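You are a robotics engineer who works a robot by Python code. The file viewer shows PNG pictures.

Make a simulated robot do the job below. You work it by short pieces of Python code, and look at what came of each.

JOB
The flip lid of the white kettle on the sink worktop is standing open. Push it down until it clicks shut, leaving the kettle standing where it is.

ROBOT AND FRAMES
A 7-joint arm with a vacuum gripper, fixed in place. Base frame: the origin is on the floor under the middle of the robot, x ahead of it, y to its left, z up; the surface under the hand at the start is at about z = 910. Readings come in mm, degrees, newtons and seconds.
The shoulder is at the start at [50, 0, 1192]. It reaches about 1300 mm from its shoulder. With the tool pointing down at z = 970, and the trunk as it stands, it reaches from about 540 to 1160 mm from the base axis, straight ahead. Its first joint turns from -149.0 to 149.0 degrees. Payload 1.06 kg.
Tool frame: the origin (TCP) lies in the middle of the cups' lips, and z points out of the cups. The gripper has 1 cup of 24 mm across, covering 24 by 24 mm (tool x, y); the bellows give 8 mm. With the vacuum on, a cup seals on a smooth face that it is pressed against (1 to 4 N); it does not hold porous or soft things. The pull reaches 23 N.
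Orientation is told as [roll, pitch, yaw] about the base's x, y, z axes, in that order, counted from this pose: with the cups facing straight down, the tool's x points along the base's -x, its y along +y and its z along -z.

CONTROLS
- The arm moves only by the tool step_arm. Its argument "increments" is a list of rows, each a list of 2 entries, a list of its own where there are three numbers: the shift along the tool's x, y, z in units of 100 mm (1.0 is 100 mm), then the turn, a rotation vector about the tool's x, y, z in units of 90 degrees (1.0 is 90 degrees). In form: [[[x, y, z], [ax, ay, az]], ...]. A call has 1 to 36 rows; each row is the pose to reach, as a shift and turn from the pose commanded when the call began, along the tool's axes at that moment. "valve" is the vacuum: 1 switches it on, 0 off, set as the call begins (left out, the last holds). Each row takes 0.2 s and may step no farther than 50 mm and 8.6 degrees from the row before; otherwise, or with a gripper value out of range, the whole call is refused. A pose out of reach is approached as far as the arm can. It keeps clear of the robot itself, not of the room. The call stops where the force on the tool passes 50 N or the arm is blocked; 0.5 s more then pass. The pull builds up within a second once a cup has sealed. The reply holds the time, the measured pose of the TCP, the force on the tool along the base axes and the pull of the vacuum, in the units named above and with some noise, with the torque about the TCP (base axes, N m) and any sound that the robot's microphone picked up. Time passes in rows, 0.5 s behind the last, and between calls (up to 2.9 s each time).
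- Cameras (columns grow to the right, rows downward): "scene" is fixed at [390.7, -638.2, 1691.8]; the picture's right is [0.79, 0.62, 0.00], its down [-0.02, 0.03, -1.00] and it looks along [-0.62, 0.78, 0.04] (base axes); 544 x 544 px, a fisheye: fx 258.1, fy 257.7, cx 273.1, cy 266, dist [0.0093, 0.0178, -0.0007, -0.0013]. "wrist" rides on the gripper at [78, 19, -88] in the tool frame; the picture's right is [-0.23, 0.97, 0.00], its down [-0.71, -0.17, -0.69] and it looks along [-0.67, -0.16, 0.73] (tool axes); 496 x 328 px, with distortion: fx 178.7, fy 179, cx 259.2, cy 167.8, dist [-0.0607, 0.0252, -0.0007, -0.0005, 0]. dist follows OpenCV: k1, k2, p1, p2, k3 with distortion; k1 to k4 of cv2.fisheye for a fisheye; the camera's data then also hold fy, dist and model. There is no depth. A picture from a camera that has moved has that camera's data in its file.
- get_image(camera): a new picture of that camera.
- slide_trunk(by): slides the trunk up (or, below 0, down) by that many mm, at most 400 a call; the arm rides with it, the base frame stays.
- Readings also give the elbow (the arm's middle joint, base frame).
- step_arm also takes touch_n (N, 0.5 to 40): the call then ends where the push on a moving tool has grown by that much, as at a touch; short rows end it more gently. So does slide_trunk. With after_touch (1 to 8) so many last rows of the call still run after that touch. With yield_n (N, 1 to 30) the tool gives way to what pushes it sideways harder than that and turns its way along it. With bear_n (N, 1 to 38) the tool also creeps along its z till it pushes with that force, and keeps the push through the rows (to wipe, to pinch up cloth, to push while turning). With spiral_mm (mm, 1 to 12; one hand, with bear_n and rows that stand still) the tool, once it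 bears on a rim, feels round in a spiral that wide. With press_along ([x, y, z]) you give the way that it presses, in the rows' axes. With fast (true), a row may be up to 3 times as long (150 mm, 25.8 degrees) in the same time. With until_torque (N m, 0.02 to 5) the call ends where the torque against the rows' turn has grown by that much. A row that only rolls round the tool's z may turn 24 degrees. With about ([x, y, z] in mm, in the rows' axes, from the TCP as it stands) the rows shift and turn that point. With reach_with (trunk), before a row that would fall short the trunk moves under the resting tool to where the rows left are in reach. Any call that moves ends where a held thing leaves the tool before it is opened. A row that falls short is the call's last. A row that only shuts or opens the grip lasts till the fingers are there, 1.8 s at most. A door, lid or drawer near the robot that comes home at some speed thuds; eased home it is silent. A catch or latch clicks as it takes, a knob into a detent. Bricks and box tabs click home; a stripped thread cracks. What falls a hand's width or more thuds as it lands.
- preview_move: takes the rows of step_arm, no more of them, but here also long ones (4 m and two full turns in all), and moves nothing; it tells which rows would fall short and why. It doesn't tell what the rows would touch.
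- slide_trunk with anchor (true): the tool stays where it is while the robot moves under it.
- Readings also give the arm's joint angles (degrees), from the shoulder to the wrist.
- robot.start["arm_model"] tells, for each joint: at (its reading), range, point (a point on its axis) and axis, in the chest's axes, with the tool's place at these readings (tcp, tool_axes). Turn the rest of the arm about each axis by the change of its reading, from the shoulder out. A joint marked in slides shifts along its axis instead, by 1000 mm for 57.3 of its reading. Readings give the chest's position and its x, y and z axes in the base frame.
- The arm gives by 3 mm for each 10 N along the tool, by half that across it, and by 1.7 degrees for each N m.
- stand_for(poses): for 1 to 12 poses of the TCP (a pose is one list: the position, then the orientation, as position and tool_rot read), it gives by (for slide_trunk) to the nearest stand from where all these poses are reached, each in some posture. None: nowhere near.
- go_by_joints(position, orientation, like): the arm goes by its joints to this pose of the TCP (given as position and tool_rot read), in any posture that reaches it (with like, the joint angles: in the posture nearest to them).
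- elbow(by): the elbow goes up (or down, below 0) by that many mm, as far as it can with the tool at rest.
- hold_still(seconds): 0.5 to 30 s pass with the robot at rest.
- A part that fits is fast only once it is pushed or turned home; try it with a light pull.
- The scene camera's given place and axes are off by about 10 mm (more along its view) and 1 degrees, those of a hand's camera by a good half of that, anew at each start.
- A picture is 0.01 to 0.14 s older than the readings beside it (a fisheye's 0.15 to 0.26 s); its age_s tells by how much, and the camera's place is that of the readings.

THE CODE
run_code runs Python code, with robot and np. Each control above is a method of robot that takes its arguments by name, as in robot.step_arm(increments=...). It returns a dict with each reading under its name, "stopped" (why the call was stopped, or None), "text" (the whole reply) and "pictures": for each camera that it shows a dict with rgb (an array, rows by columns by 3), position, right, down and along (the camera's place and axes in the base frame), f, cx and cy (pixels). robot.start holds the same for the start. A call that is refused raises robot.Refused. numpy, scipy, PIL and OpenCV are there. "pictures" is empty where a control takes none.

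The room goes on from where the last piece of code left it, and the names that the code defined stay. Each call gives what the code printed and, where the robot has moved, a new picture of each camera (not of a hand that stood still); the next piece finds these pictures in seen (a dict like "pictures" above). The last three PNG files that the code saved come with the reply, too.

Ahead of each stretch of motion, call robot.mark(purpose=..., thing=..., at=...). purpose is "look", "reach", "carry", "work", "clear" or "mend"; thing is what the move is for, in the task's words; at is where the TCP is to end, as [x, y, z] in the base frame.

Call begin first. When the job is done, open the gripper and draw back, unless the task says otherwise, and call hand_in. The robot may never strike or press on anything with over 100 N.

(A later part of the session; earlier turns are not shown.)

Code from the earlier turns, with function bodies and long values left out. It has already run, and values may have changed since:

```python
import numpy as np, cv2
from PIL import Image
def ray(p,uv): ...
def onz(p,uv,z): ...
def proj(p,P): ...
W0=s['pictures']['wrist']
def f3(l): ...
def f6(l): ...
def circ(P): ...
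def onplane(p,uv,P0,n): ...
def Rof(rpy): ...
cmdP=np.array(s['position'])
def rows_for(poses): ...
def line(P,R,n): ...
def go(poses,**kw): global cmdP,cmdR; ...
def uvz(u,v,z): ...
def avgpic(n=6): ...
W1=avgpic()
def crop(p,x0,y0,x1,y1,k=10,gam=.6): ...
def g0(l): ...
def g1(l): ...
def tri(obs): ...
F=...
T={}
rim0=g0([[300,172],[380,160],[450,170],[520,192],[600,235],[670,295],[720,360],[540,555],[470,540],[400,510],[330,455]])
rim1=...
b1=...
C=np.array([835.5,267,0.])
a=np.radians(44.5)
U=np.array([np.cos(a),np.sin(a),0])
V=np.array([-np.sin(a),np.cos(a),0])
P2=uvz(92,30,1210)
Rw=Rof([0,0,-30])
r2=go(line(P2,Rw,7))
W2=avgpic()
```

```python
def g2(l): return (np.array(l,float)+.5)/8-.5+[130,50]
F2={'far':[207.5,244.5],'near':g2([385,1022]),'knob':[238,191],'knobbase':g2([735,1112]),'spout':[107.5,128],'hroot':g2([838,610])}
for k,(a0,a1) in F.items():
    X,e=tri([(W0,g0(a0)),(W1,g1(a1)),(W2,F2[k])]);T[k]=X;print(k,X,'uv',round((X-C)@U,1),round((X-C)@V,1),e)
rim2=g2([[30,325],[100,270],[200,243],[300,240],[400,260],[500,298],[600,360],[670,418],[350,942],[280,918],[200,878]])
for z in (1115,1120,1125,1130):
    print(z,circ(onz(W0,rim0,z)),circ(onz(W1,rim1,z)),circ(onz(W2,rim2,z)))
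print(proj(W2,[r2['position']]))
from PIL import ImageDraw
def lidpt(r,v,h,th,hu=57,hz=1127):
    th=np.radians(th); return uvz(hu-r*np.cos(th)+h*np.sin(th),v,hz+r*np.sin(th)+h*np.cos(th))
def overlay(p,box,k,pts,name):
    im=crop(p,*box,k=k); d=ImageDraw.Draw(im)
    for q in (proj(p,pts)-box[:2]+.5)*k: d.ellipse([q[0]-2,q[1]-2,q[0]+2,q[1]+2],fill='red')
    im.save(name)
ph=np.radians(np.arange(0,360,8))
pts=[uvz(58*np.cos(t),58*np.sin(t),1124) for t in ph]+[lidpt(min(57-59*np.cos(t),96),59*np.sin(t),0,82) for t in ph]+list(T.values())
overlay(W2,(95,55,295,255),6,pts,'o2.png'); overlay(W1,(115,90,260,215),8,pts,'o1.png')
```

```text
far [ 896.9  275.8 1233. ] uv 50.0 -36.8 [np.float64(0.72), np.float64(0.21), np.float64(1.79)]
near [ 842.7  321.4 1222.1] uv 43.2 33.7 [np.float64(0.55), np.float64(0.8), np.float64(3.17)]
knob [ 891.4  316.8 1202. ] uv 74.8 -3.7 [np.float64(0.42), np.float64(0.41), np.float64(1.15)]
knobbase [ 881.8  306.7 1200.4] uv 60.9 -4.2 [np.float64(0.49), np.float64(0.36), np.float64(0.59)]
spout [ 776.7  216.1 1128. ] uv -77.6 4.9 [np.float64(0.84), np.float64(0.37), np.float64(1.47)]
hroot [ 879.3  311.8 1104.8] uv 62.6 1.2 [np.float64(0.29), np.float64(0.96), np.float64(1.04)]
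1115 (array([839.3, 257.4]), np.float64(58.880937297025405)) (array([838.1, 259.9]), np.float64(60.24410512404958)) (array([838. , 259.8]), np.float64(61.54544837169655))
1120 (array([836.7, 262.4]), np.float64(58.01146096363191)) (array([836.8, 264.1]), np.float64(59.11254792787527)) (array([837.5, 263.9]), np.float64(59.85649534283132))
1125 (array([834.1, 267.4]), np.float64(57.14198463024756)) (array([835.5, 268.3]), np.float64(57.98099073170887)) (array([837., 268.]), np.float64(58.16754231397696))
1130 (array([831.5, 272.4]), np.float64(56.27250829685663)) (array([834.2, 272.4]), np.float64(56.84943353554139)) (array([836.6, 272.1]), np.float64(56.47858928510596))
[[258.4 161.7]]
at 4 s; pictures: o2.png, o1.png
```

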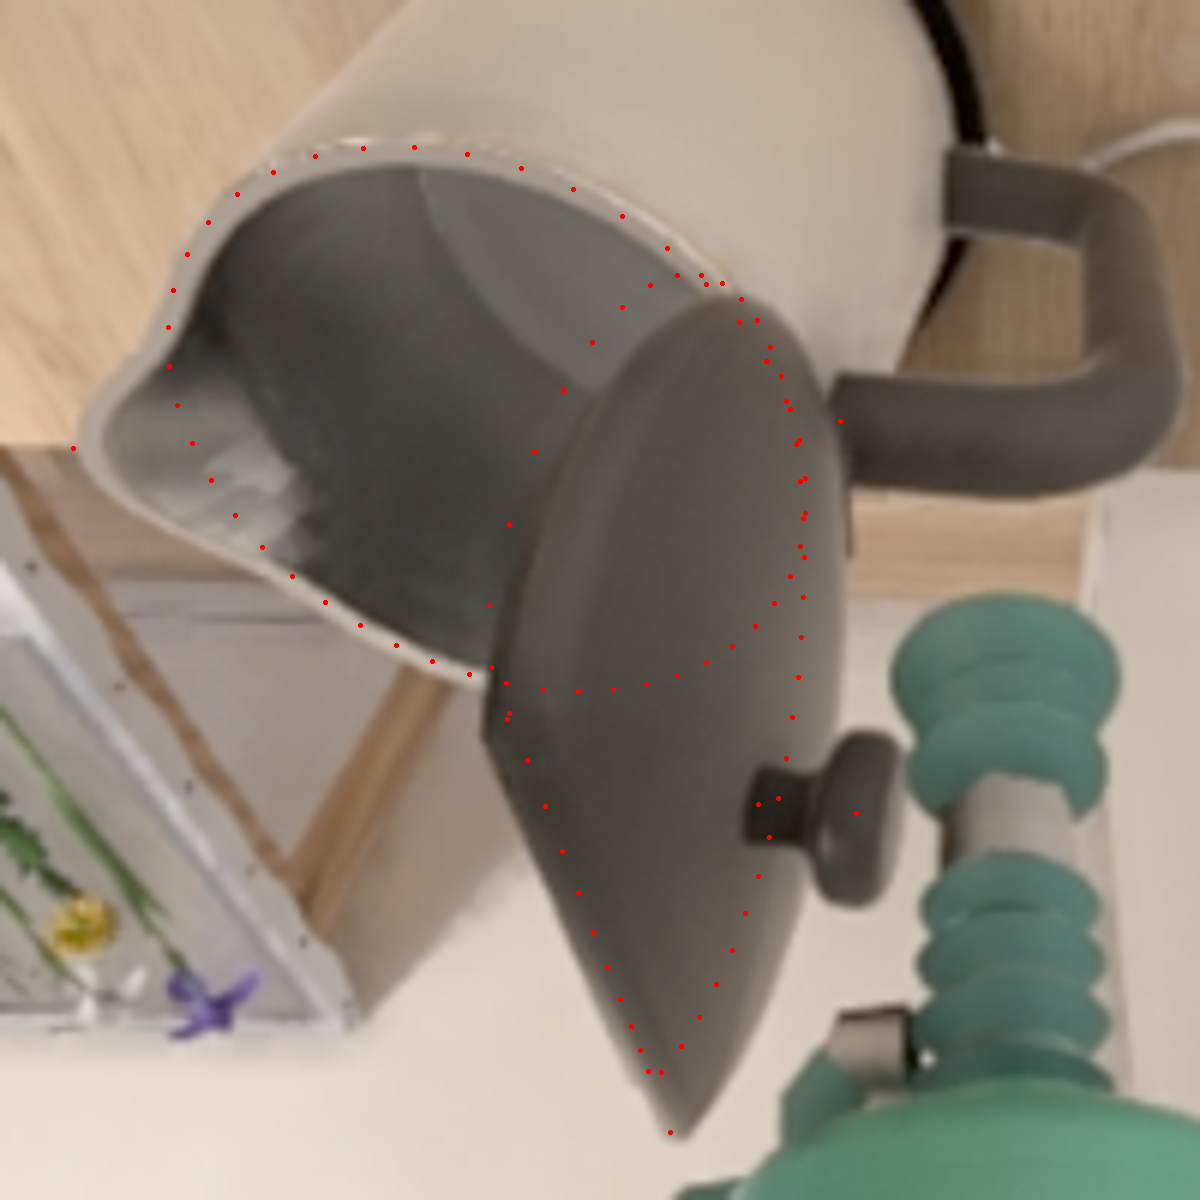

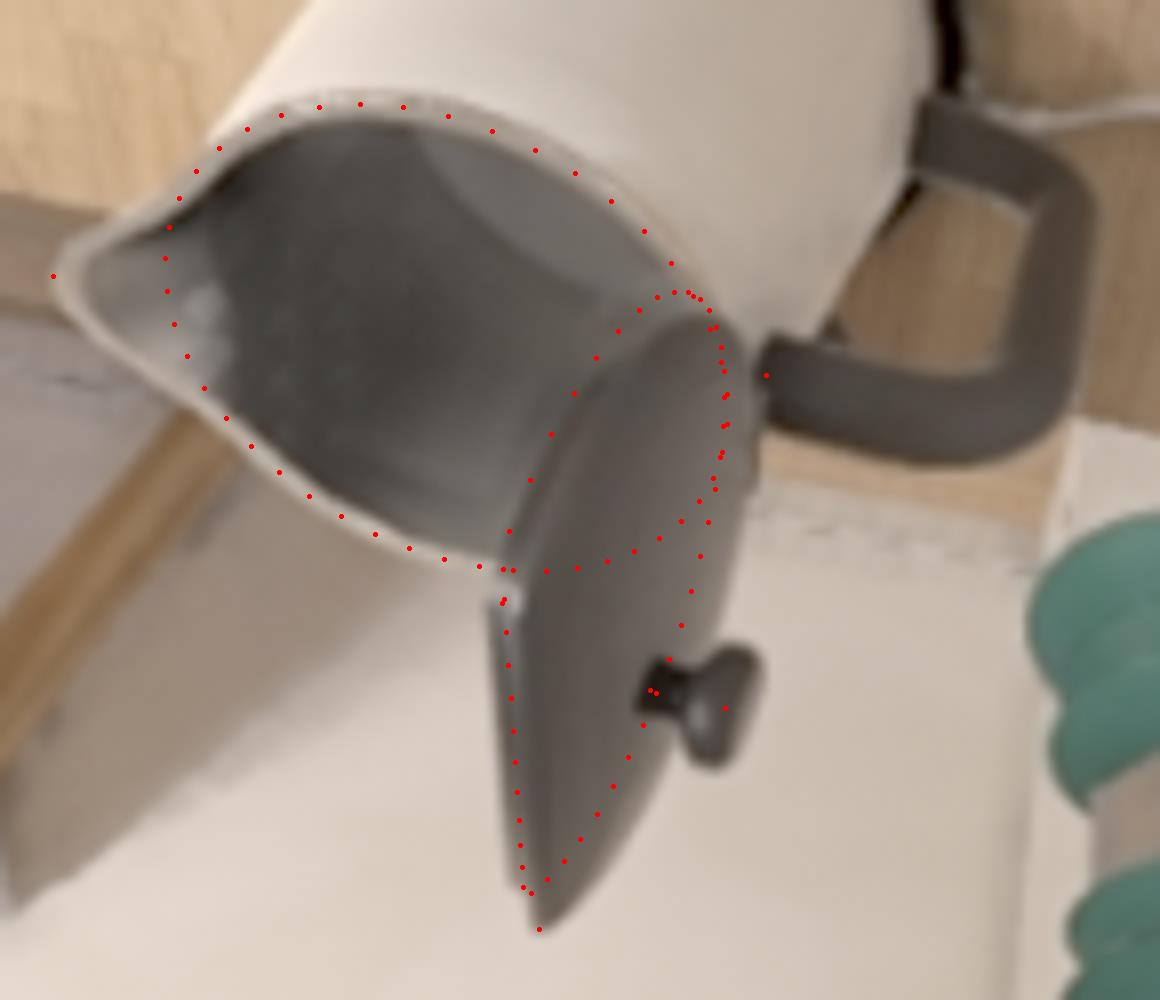

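```python
C=np.array([835,266.5,0.]); a=np.radians(41.5); U=np.array([np.cos(a),np.sin(a),0]); V=np.array([-np.sin(a),np.cos(a),0])
print((cmdP-C)@U,(cmdP-C)@V)
def tcp_at(th,r=86,v=30): return lidpt(r,v,9,th)+12*U
e=tcp_at(82)
path=[cmdP+(e-cmdP)*t for t in np.linspace(0,1,7)[1:]]+[tcp_at(t) for t in np.arange(79,39,-3)]
robot.mark(purpose='work',thing='flip lid of the white kettle',at=path[-1].tolist())
r3=go([(p,Rw) for p in path],touch_n=3.5)
W3=avgpic()
pts=[uvz(58*np.cos(t),58*np.sin(t),1124) for t in ph]+[np.array([835.6+92*np.cos(t),262+92*np.sin(t),915]) for t in ph]
overlay(W3,(110,0,390,240),4,pts,'o3.png')
```

```text
91.0096263946348 34.8169618532747
time: 8.3
position: [821.1, 295.9, 1189.0]
tool_rot: [-0.3, 0.1, -29.9]
ft_force: [0.7, 0.2, 0.8]
ft_torque: [0.05, 0.01, -0.02]
pull: 0.0
joint angles: [-20.9, 103.0, 12.4, 8.7, 0.0, -103.2, 50.7]
elbow: [730.6, 261.7, 1357.4]
joints allow a turn about the tool's z of: [120.0, -220.0]
trunk travel left (down, up): [-687.0, 23.0]
chest position: [-0.6, -0.5, 1192.0]
chest axes: [[1.0, 0.0, 0.0], [0.0, 1.0, -0.0001], [0.0, 0.0001, 1.0]]
heard: click
at 8 s; pictures: scene, wrist, o3.png
```

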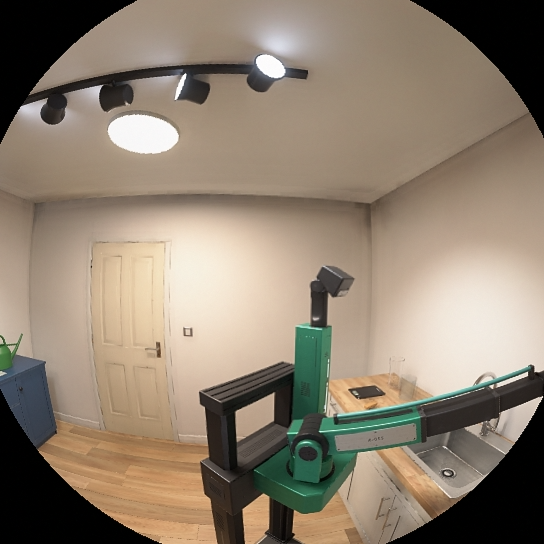

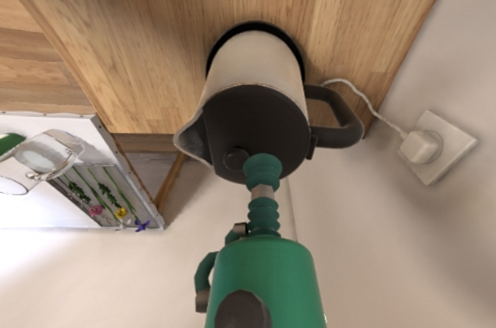

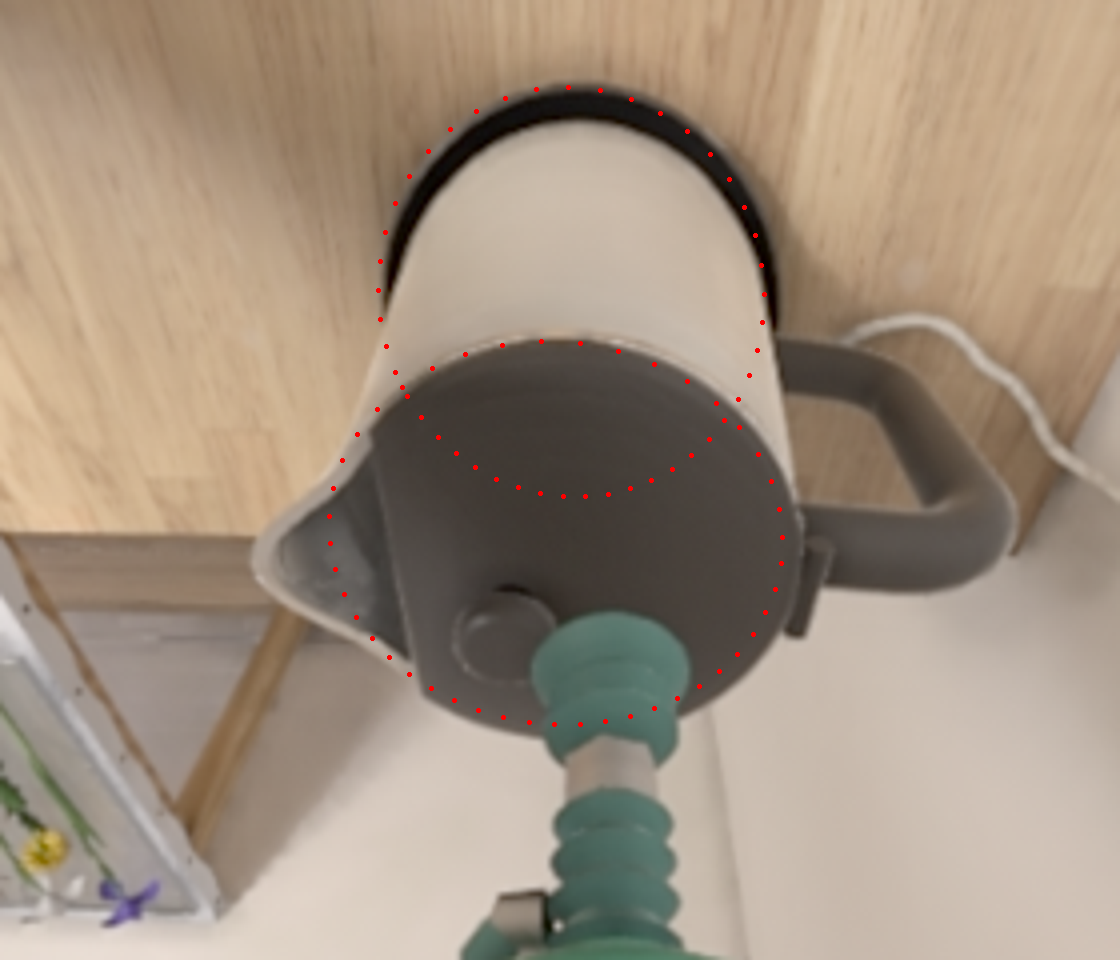

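```python
crop(W3,165,70,335,195,k=8,gam=.5).save('wc.png')
def g3(l): return (np.array(l,float)+.5)/4-.5+[110,0]
for z in (1124,1127,1130,1135,1140):
    X=onz(W3,g3([[370,435],[423,692]]),z); print(z,(X-C)@U,(X-C)@V,np.linalg.norm(X[0]-X[1]))
for z in (1145,1150,1155,1160,1165):
    X=onz(W3,g3([[505,638]]),z); print('knob',z,(X-C)@U,(X-C)@V)
X=onz(W3,g3([[820,543],[797,632],[253,560]]),1124); print('hinge, spout',(X-C)@U,(X-C)@V)
for k,X in T.items(): print(k,round((X-C)@U,1),round((X-C)@V,1),round(X[2],1))
```

```text
1124 [-44.  -38.3] [ 34.  -47.5] 81.72681832740878
1127 [-43.1 -37.5] [ 35.5 -44.5] 80.12642371264234
1130 [-42.2 -36.7] [ 36.9 -41.4] 78.52602909787589
1135 [-40.7 -35.4] [ 39.4 -36.3] 75.85870473993175
1140 [-39.2 -34.1] [ 41.8 -31.2] 73.19138038198754
knob 1145 [-11.3] [-5.6]
knob 1150 [-10.8] [-1.3]
knob 1155 [-10.3] [3.]
knob 1160 [-9.8] [7.4]
knob 1165 [-9.3] [11.7]
hinge, spout [ 65.8  68.  -78.9] [ 15.1 -14.1  -2.9]
far 52.6 -34.1 1233.0
near 42.1 36.0 1222.1
knob 75.6 0.3 1202.0
knobbase 61.7 -0.9 1200.4
spout -77.1 0.8 1128.0
hroot 63.2 4.5 1104.8
at 8 s; pictures: wc.png
```

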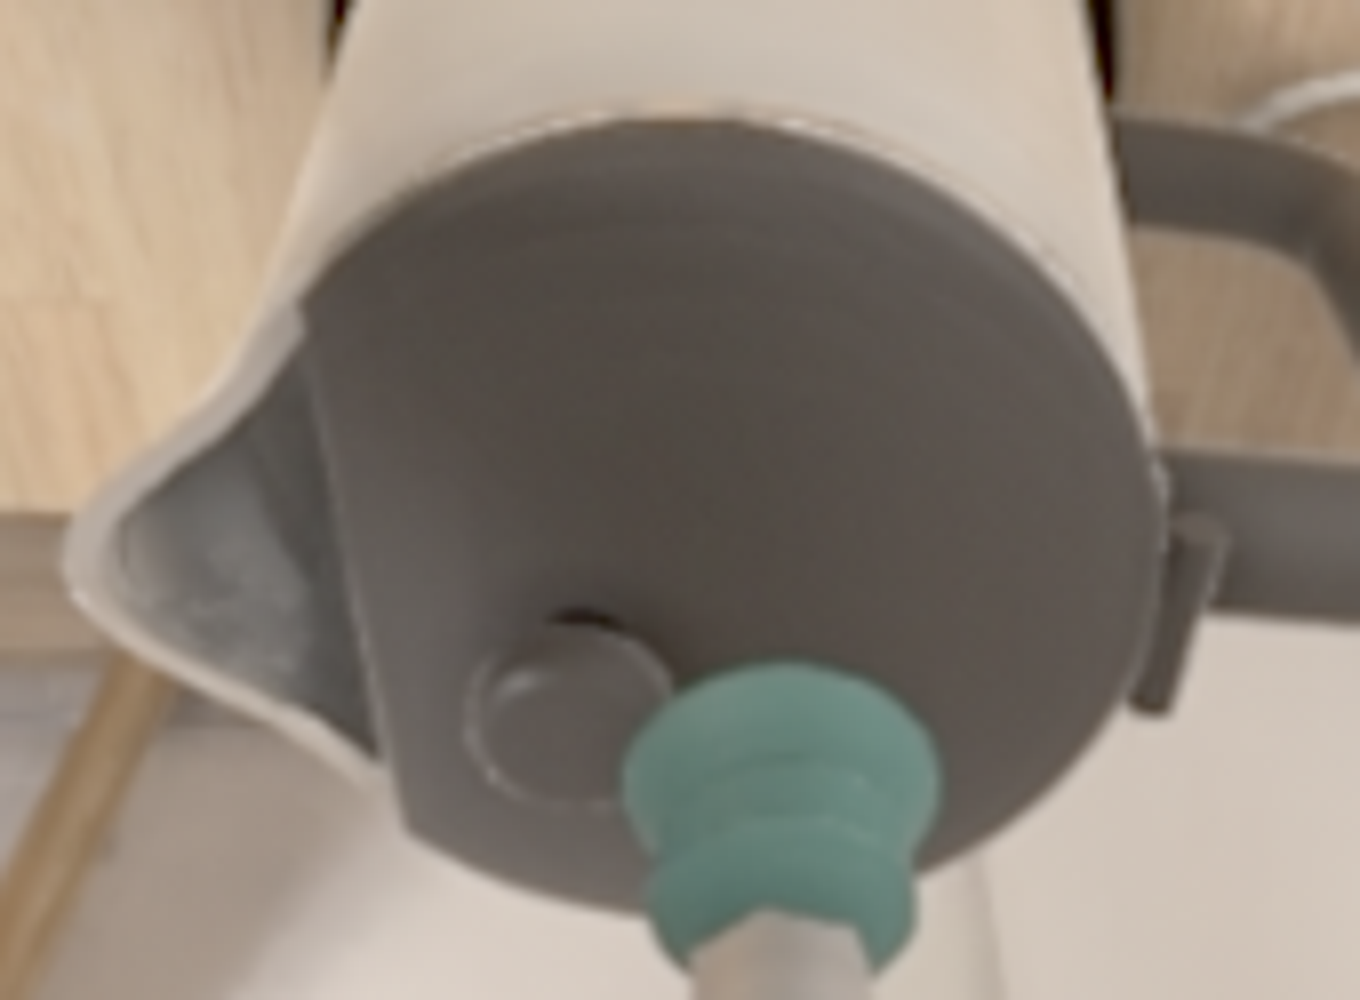

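```python
path=[tcp_at(t) for t in np.arange(37,6,-3)]
last=path[-1]; print(last)
end=uvz(-17,30,1126)
path+=[last+(end-last)*t for t in np.linspace(0,1,11)[1:]]
robot.mark(purpose='work',thing='flip lid of the white kettle',at=uvz(-17,30,1130).tolist())
r4=go([(p,Rw) for p in path],touch_n=8)
W4=avgpic()
overlay(W4,(110,0,410,250),4,pts,'o3.png')
```

```text
[ 803.7  278.9 1146.4]
time: 12.9
position: [802.4, 278.3, 1128.1]
tool_rot: [-0.3, 0.0, -29.9]
ft_force: [-3.0, 0.7, 3.2]
ft_torque: [-0.02, -0.05, 0.01]
pull: 0.0
joint angles: [-20.3, 99.0, 11.3, 7.7, -0.1, -99.2, 50.1]
elbow: [709.3, 244.1, 1304.3]
joints allow a turn about the tool's z of: [120.0, -220.0]
trunk travel left (down, up): [-687.0, 23.0]
chest position: [-1.0, -0.6, 1192.1]
chest axes: [[1.0, 0.0001, 0.0004], [-0.0001, 1.0, 0.0], [-0.0004, 0.0, 1.0]]
at 13 s; pictures: scene, wrist, o3.png
```

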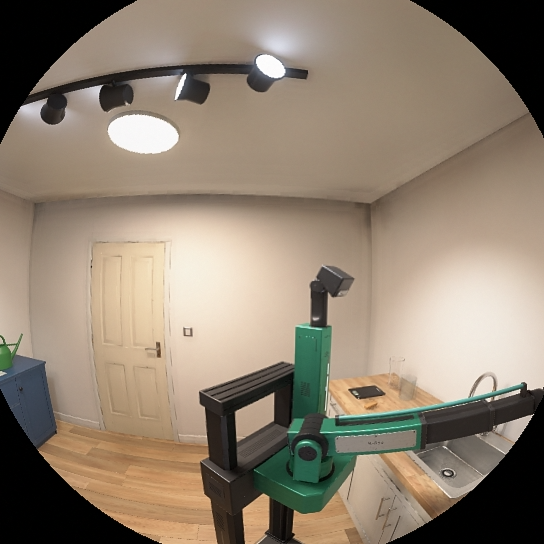

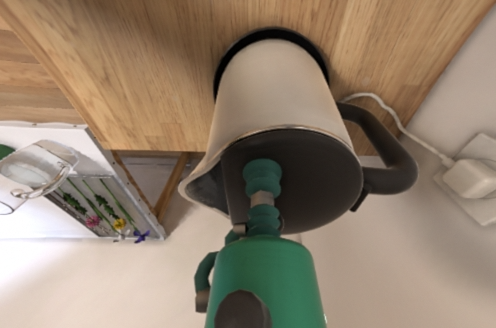

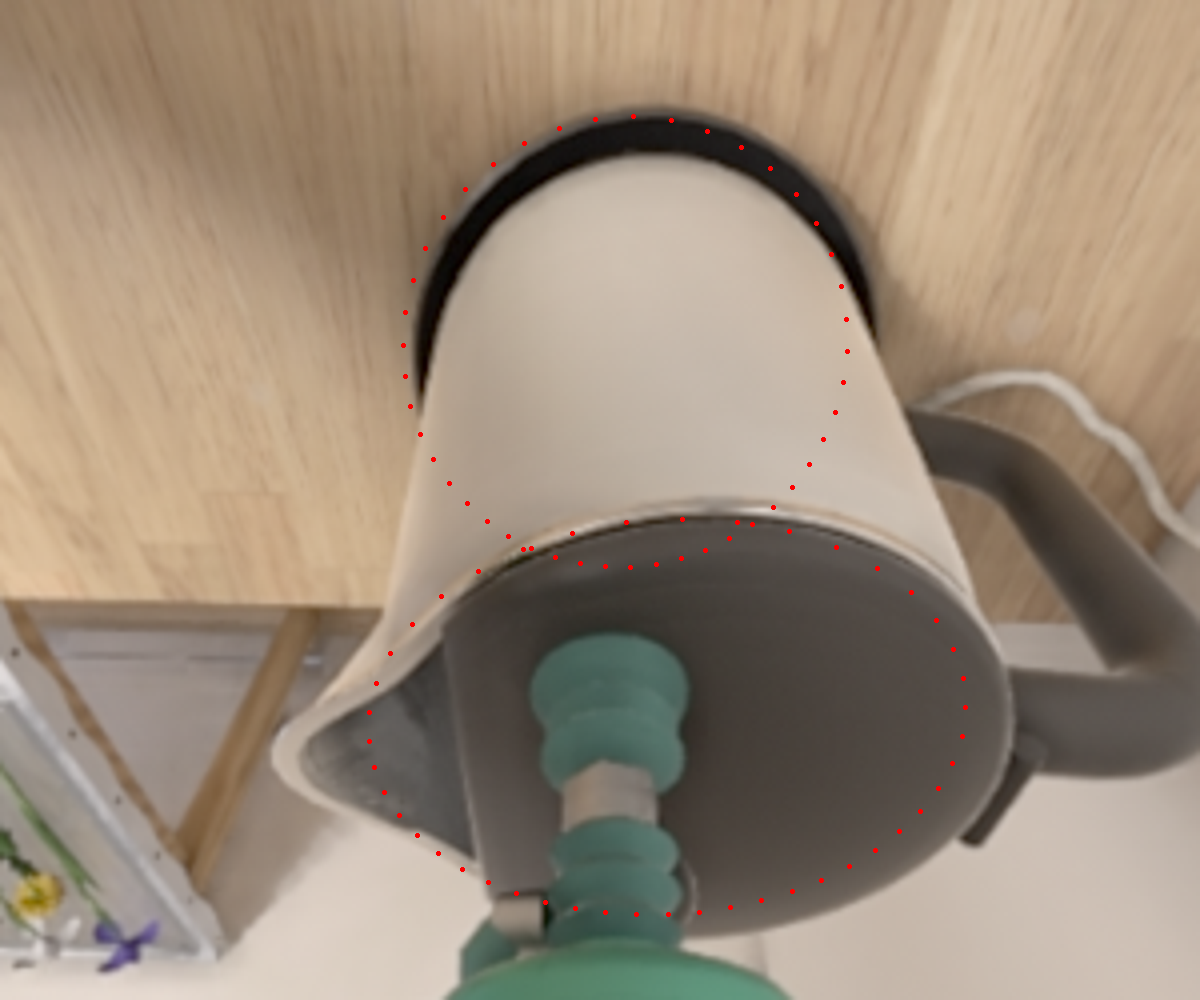

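```python
p0=cmdP.copy()
robot.mark(purpose='work',thing='flip lid of the white kettle',at=(p0-[0,0,4]).tolist())
r5=go([(p0-np.array([0,0,d]),Rw) for d in (1,2,3,4,5)],touch_n=7)
W5=avgpic()
overlay(W5,(110,0,410,250),4,pts,'o3.png')
```

```text
time: 14.3
position: [800.4, 277.6, 1122.2]
tool_rot: [-0.2, 0.0, -29.9]
ft_force: [-2.3, 0.0, 4.9]
ft_torque: [0.0, -0.07, 0.01]
pull: 0.1
joint angles: [-20.3, 98.8, 11.3, 7.7, -0.1, -98.8, 50.1]
elbow: [708.1, 246.4, 1302.4]
joints allow a turn about the tool's z of: [120.0, -220.0]
trunk travel left (down, up): [-687.0, 23.0]
chest position: [-0.8, 0.5, 1192.1]
chest axes: [[1.0, 0.0001, 0.0007], [-0.0001, 1.0, 0.0], [-0.0007, 0.0, 1.0]]
at 14 s; pictures: scene, wrist, o3.png
```

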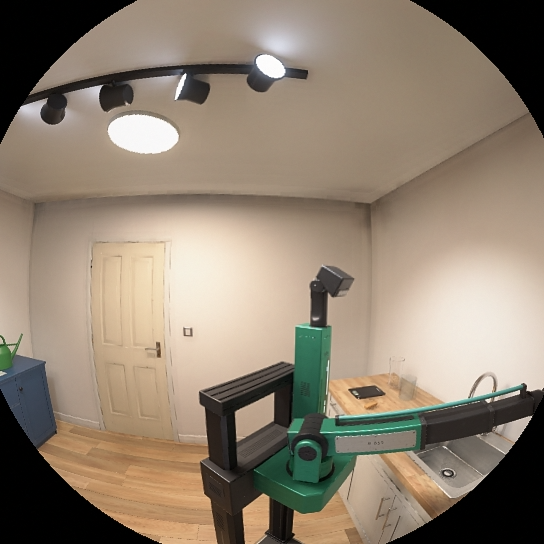

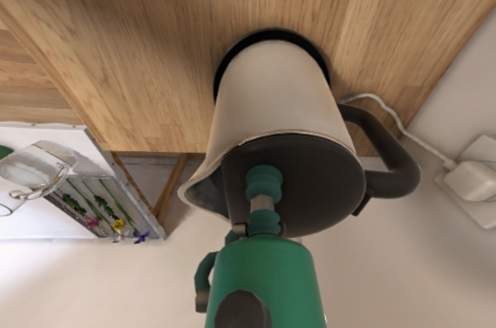

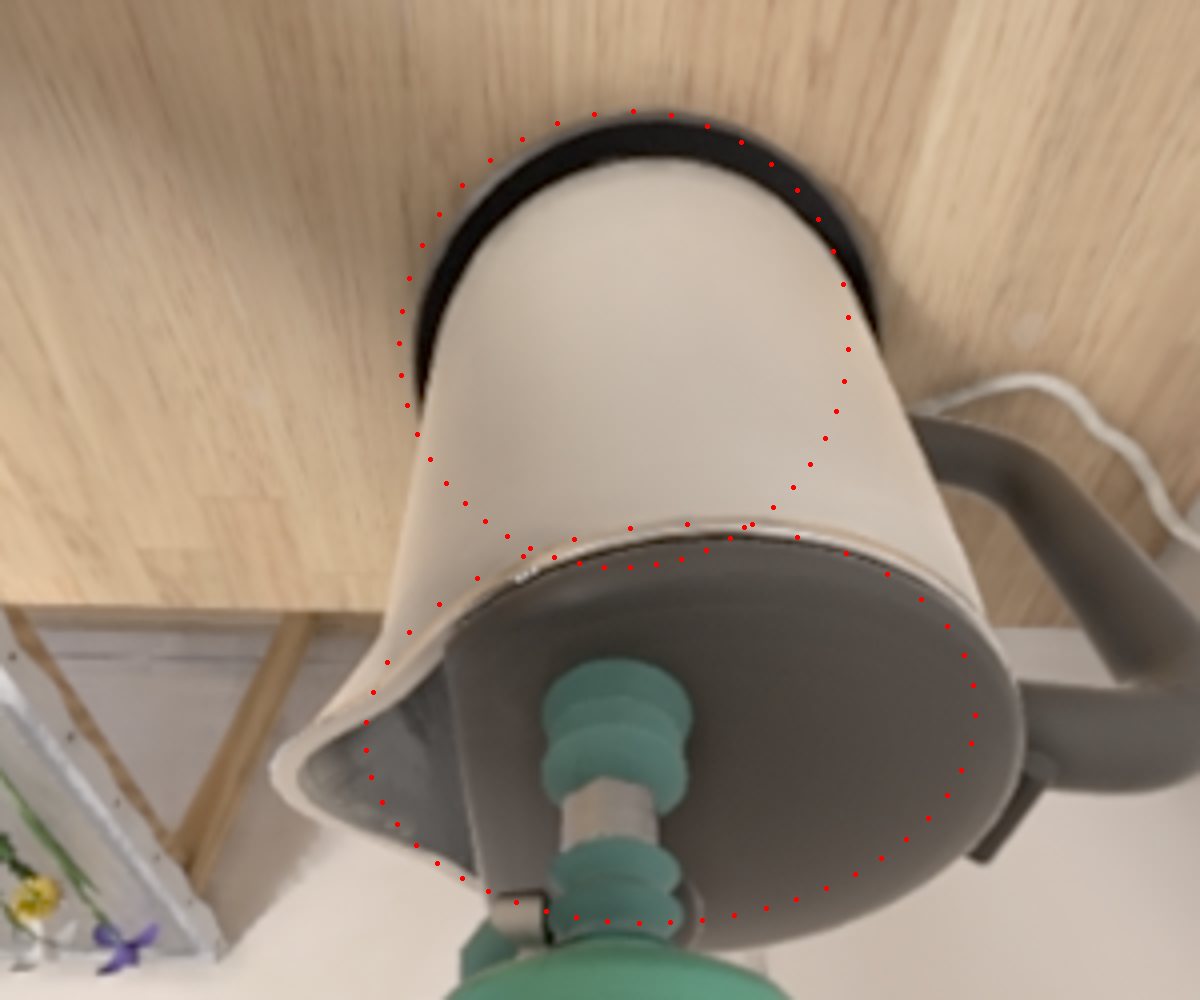

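```python
robot.mark(purpose='work',thing='flip lid of the white kettle',at=(cmdP-[0,0,1]).tolist())
r6=robot.step_arm(increments=[[[0,0,0],[0,0,0]]]*4,bear_n=12); print(r6['text'])
cmdP=np.array(r6['position'])
W6=avgpic()
overlay(W6,(110,0,410,250),4,pts,'o3.png')
```

```text
time: 15.2
position: [800.7, 277.3, 1122.2]
tool_rot: [0.0, -0.1, -29.8]
ft_force: [-3.0, 1.0, 10.2]
mean force: [-2.73, 0.22, 8.74]
ft_torque: [-0.01, -0.09, 0.05]
pull: 0.0
joint angles: [-20.3, 98.6, 11.3, 7.7, -0.1, -98.6, 50.0]
elbow: [708.1, 242.8, 1301.5]
joints allow a turn about the tool's z of: [120.0, -220.0]
trunk travel left (down, up): [-687.0, 23.0]
chest position: [-1.3, 0.3, 1192.1]
chest axes: [[1.0, 0.0, 0.0011], [0.0, 1.0, 0.0002], [-0.0011, -0.0002, 1.0]]
at 15 s; pictures: scene, wrist, o3.png
```

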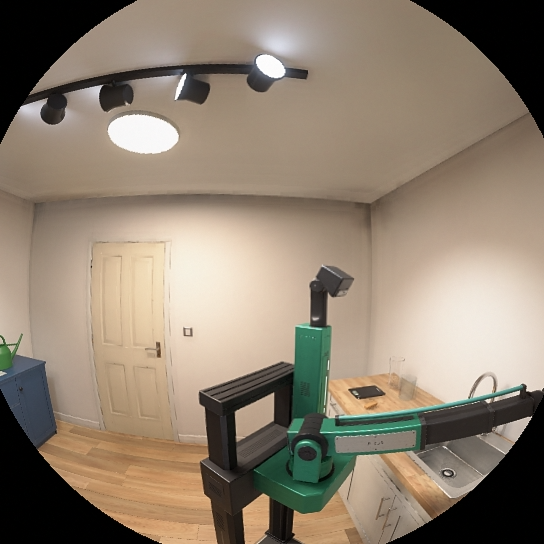

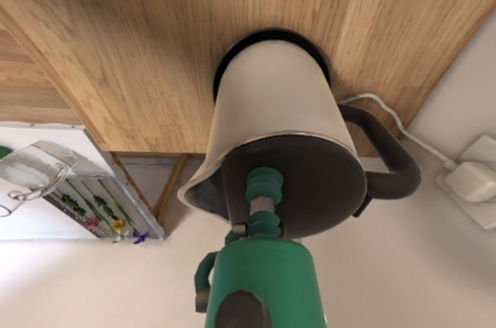

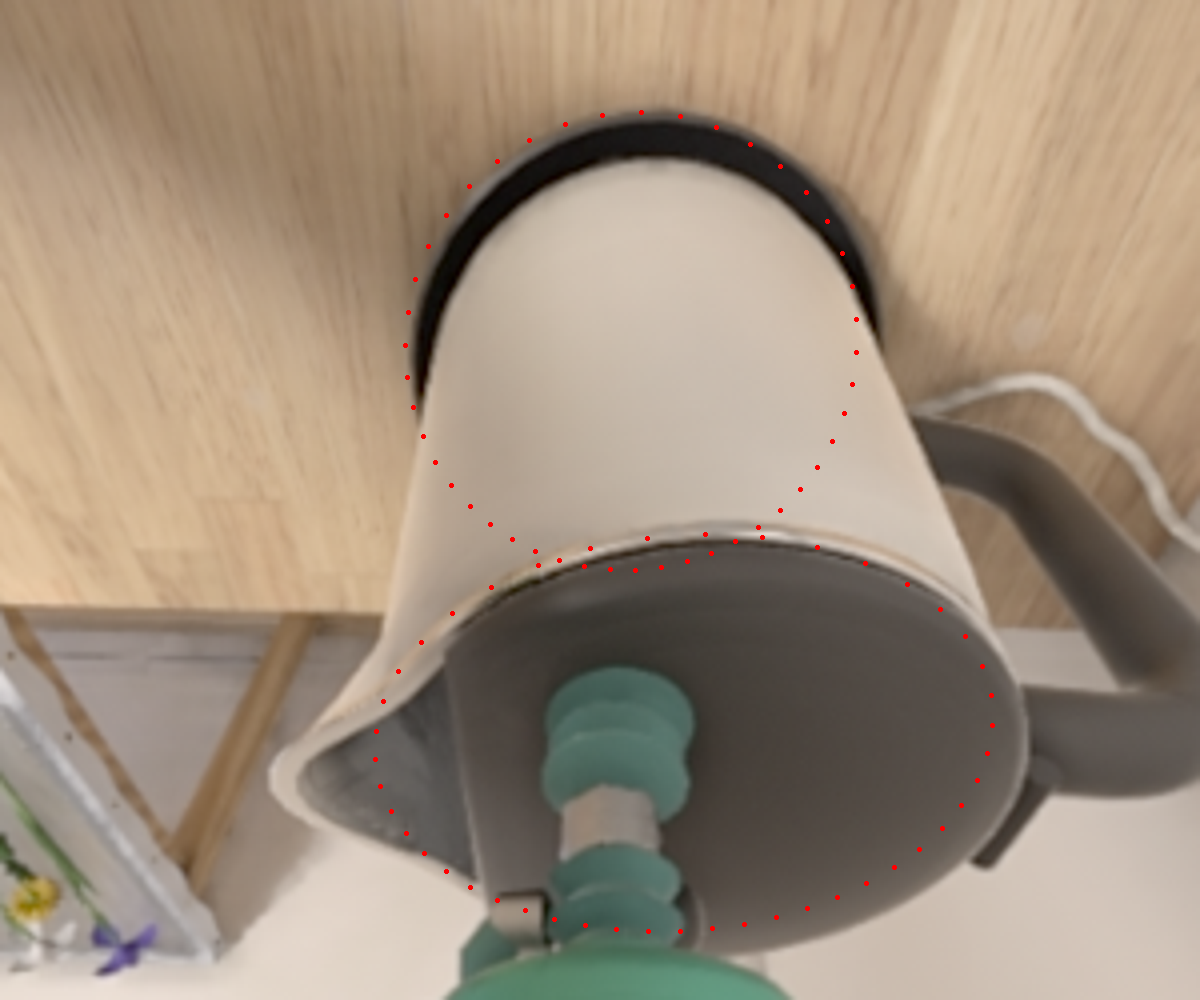

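```python
Pe=cmdP+np.array([0,0,150])+V*20
robot.mark(purpose='clear',thing='flip lid of the white kettle',at=Pe.tolist())
r7=go(line(Pe,Rw,7),valve=0)
W7=avgpic()
overlay(W7,(170,0,370,180),6,pts+[T['spout']],'o3.png')
```

```text
time: 16.9
position: [789.9, 294.2, 1267.5]
tool_rot: [-0.2, 0.2, -29.8]
ft_force: [-0.1, -0.1, 0.4]
ft_torque: [0.0, -0.02, 0.0]
pull: 0.2
joint angles: [-21.6, 108.6, 12.0, 8.6, 0.0, -108.8, 51.4]
elbow: [700.8, 260.3, 1430.4]
joints allow a turn about the tool's z of: [120.0, -220.0]
trunk travel left (down, up): [-687.0, 23.0]
chest position: [-0.9, 0.1, 1191.3]
chest axes: [[1.0, 0.0, 0.0], [0.0, 1.0, -0.0001], [0.0, 0.0001, 1.0]]
at 17 s; pictures: scene, wrist, o3.png
```

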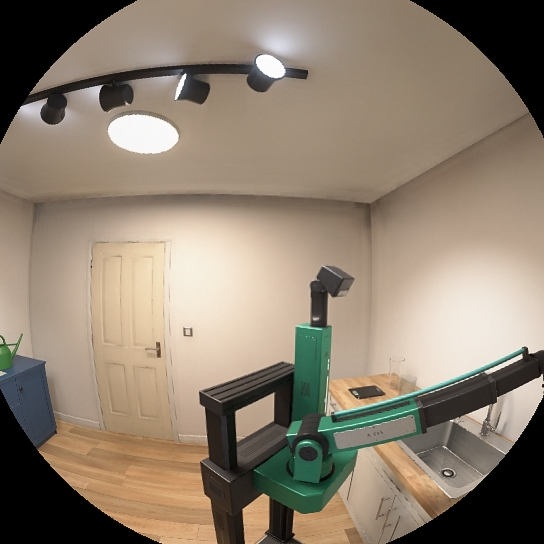

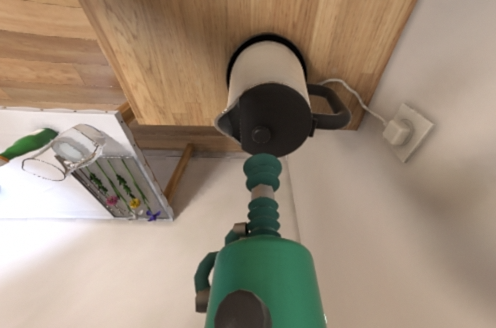

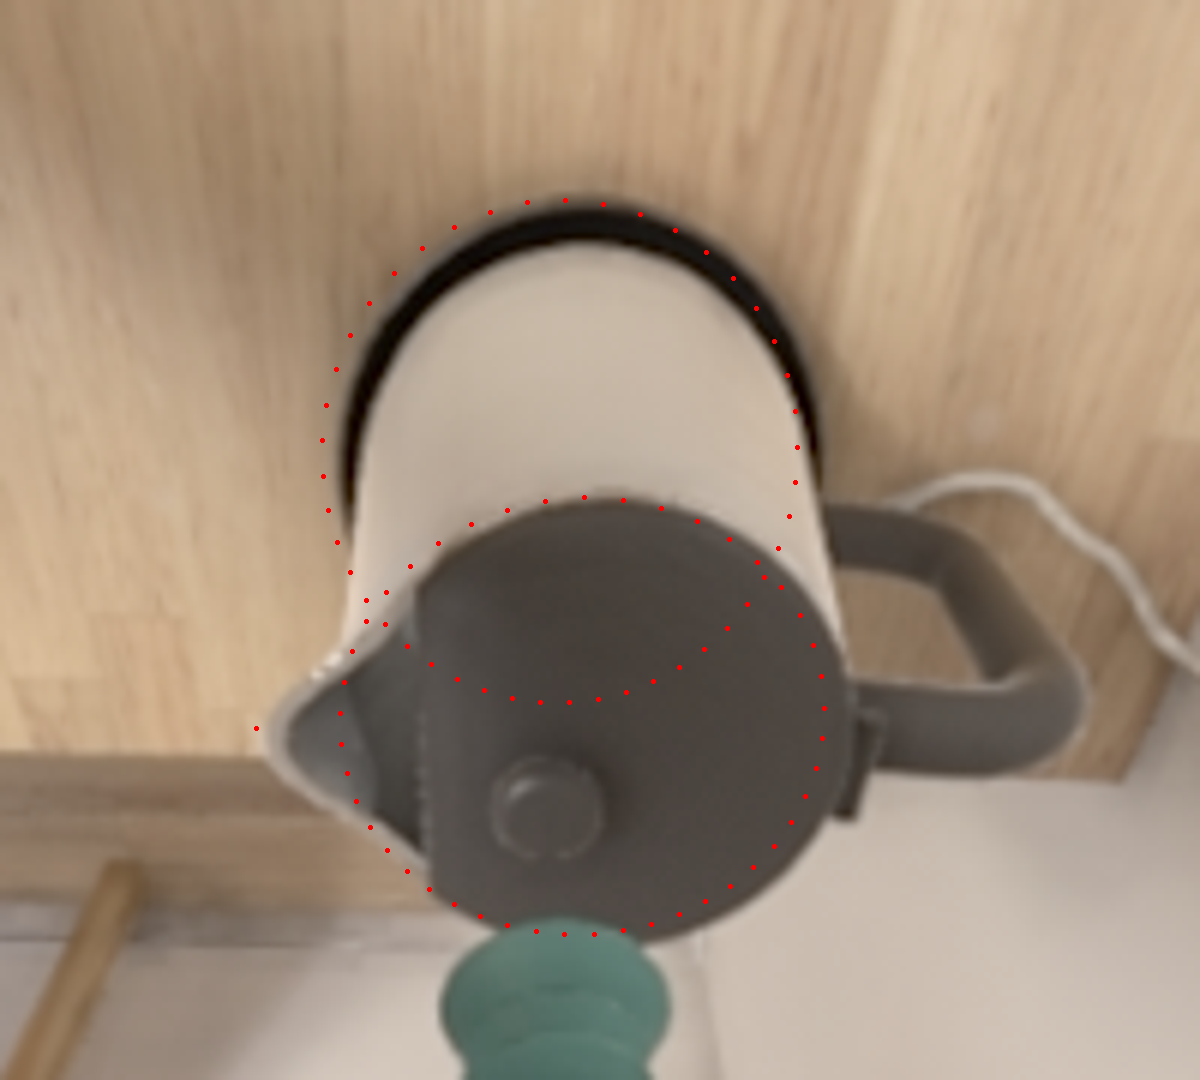

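Request:
hand_in()

```text
Handed in.
```

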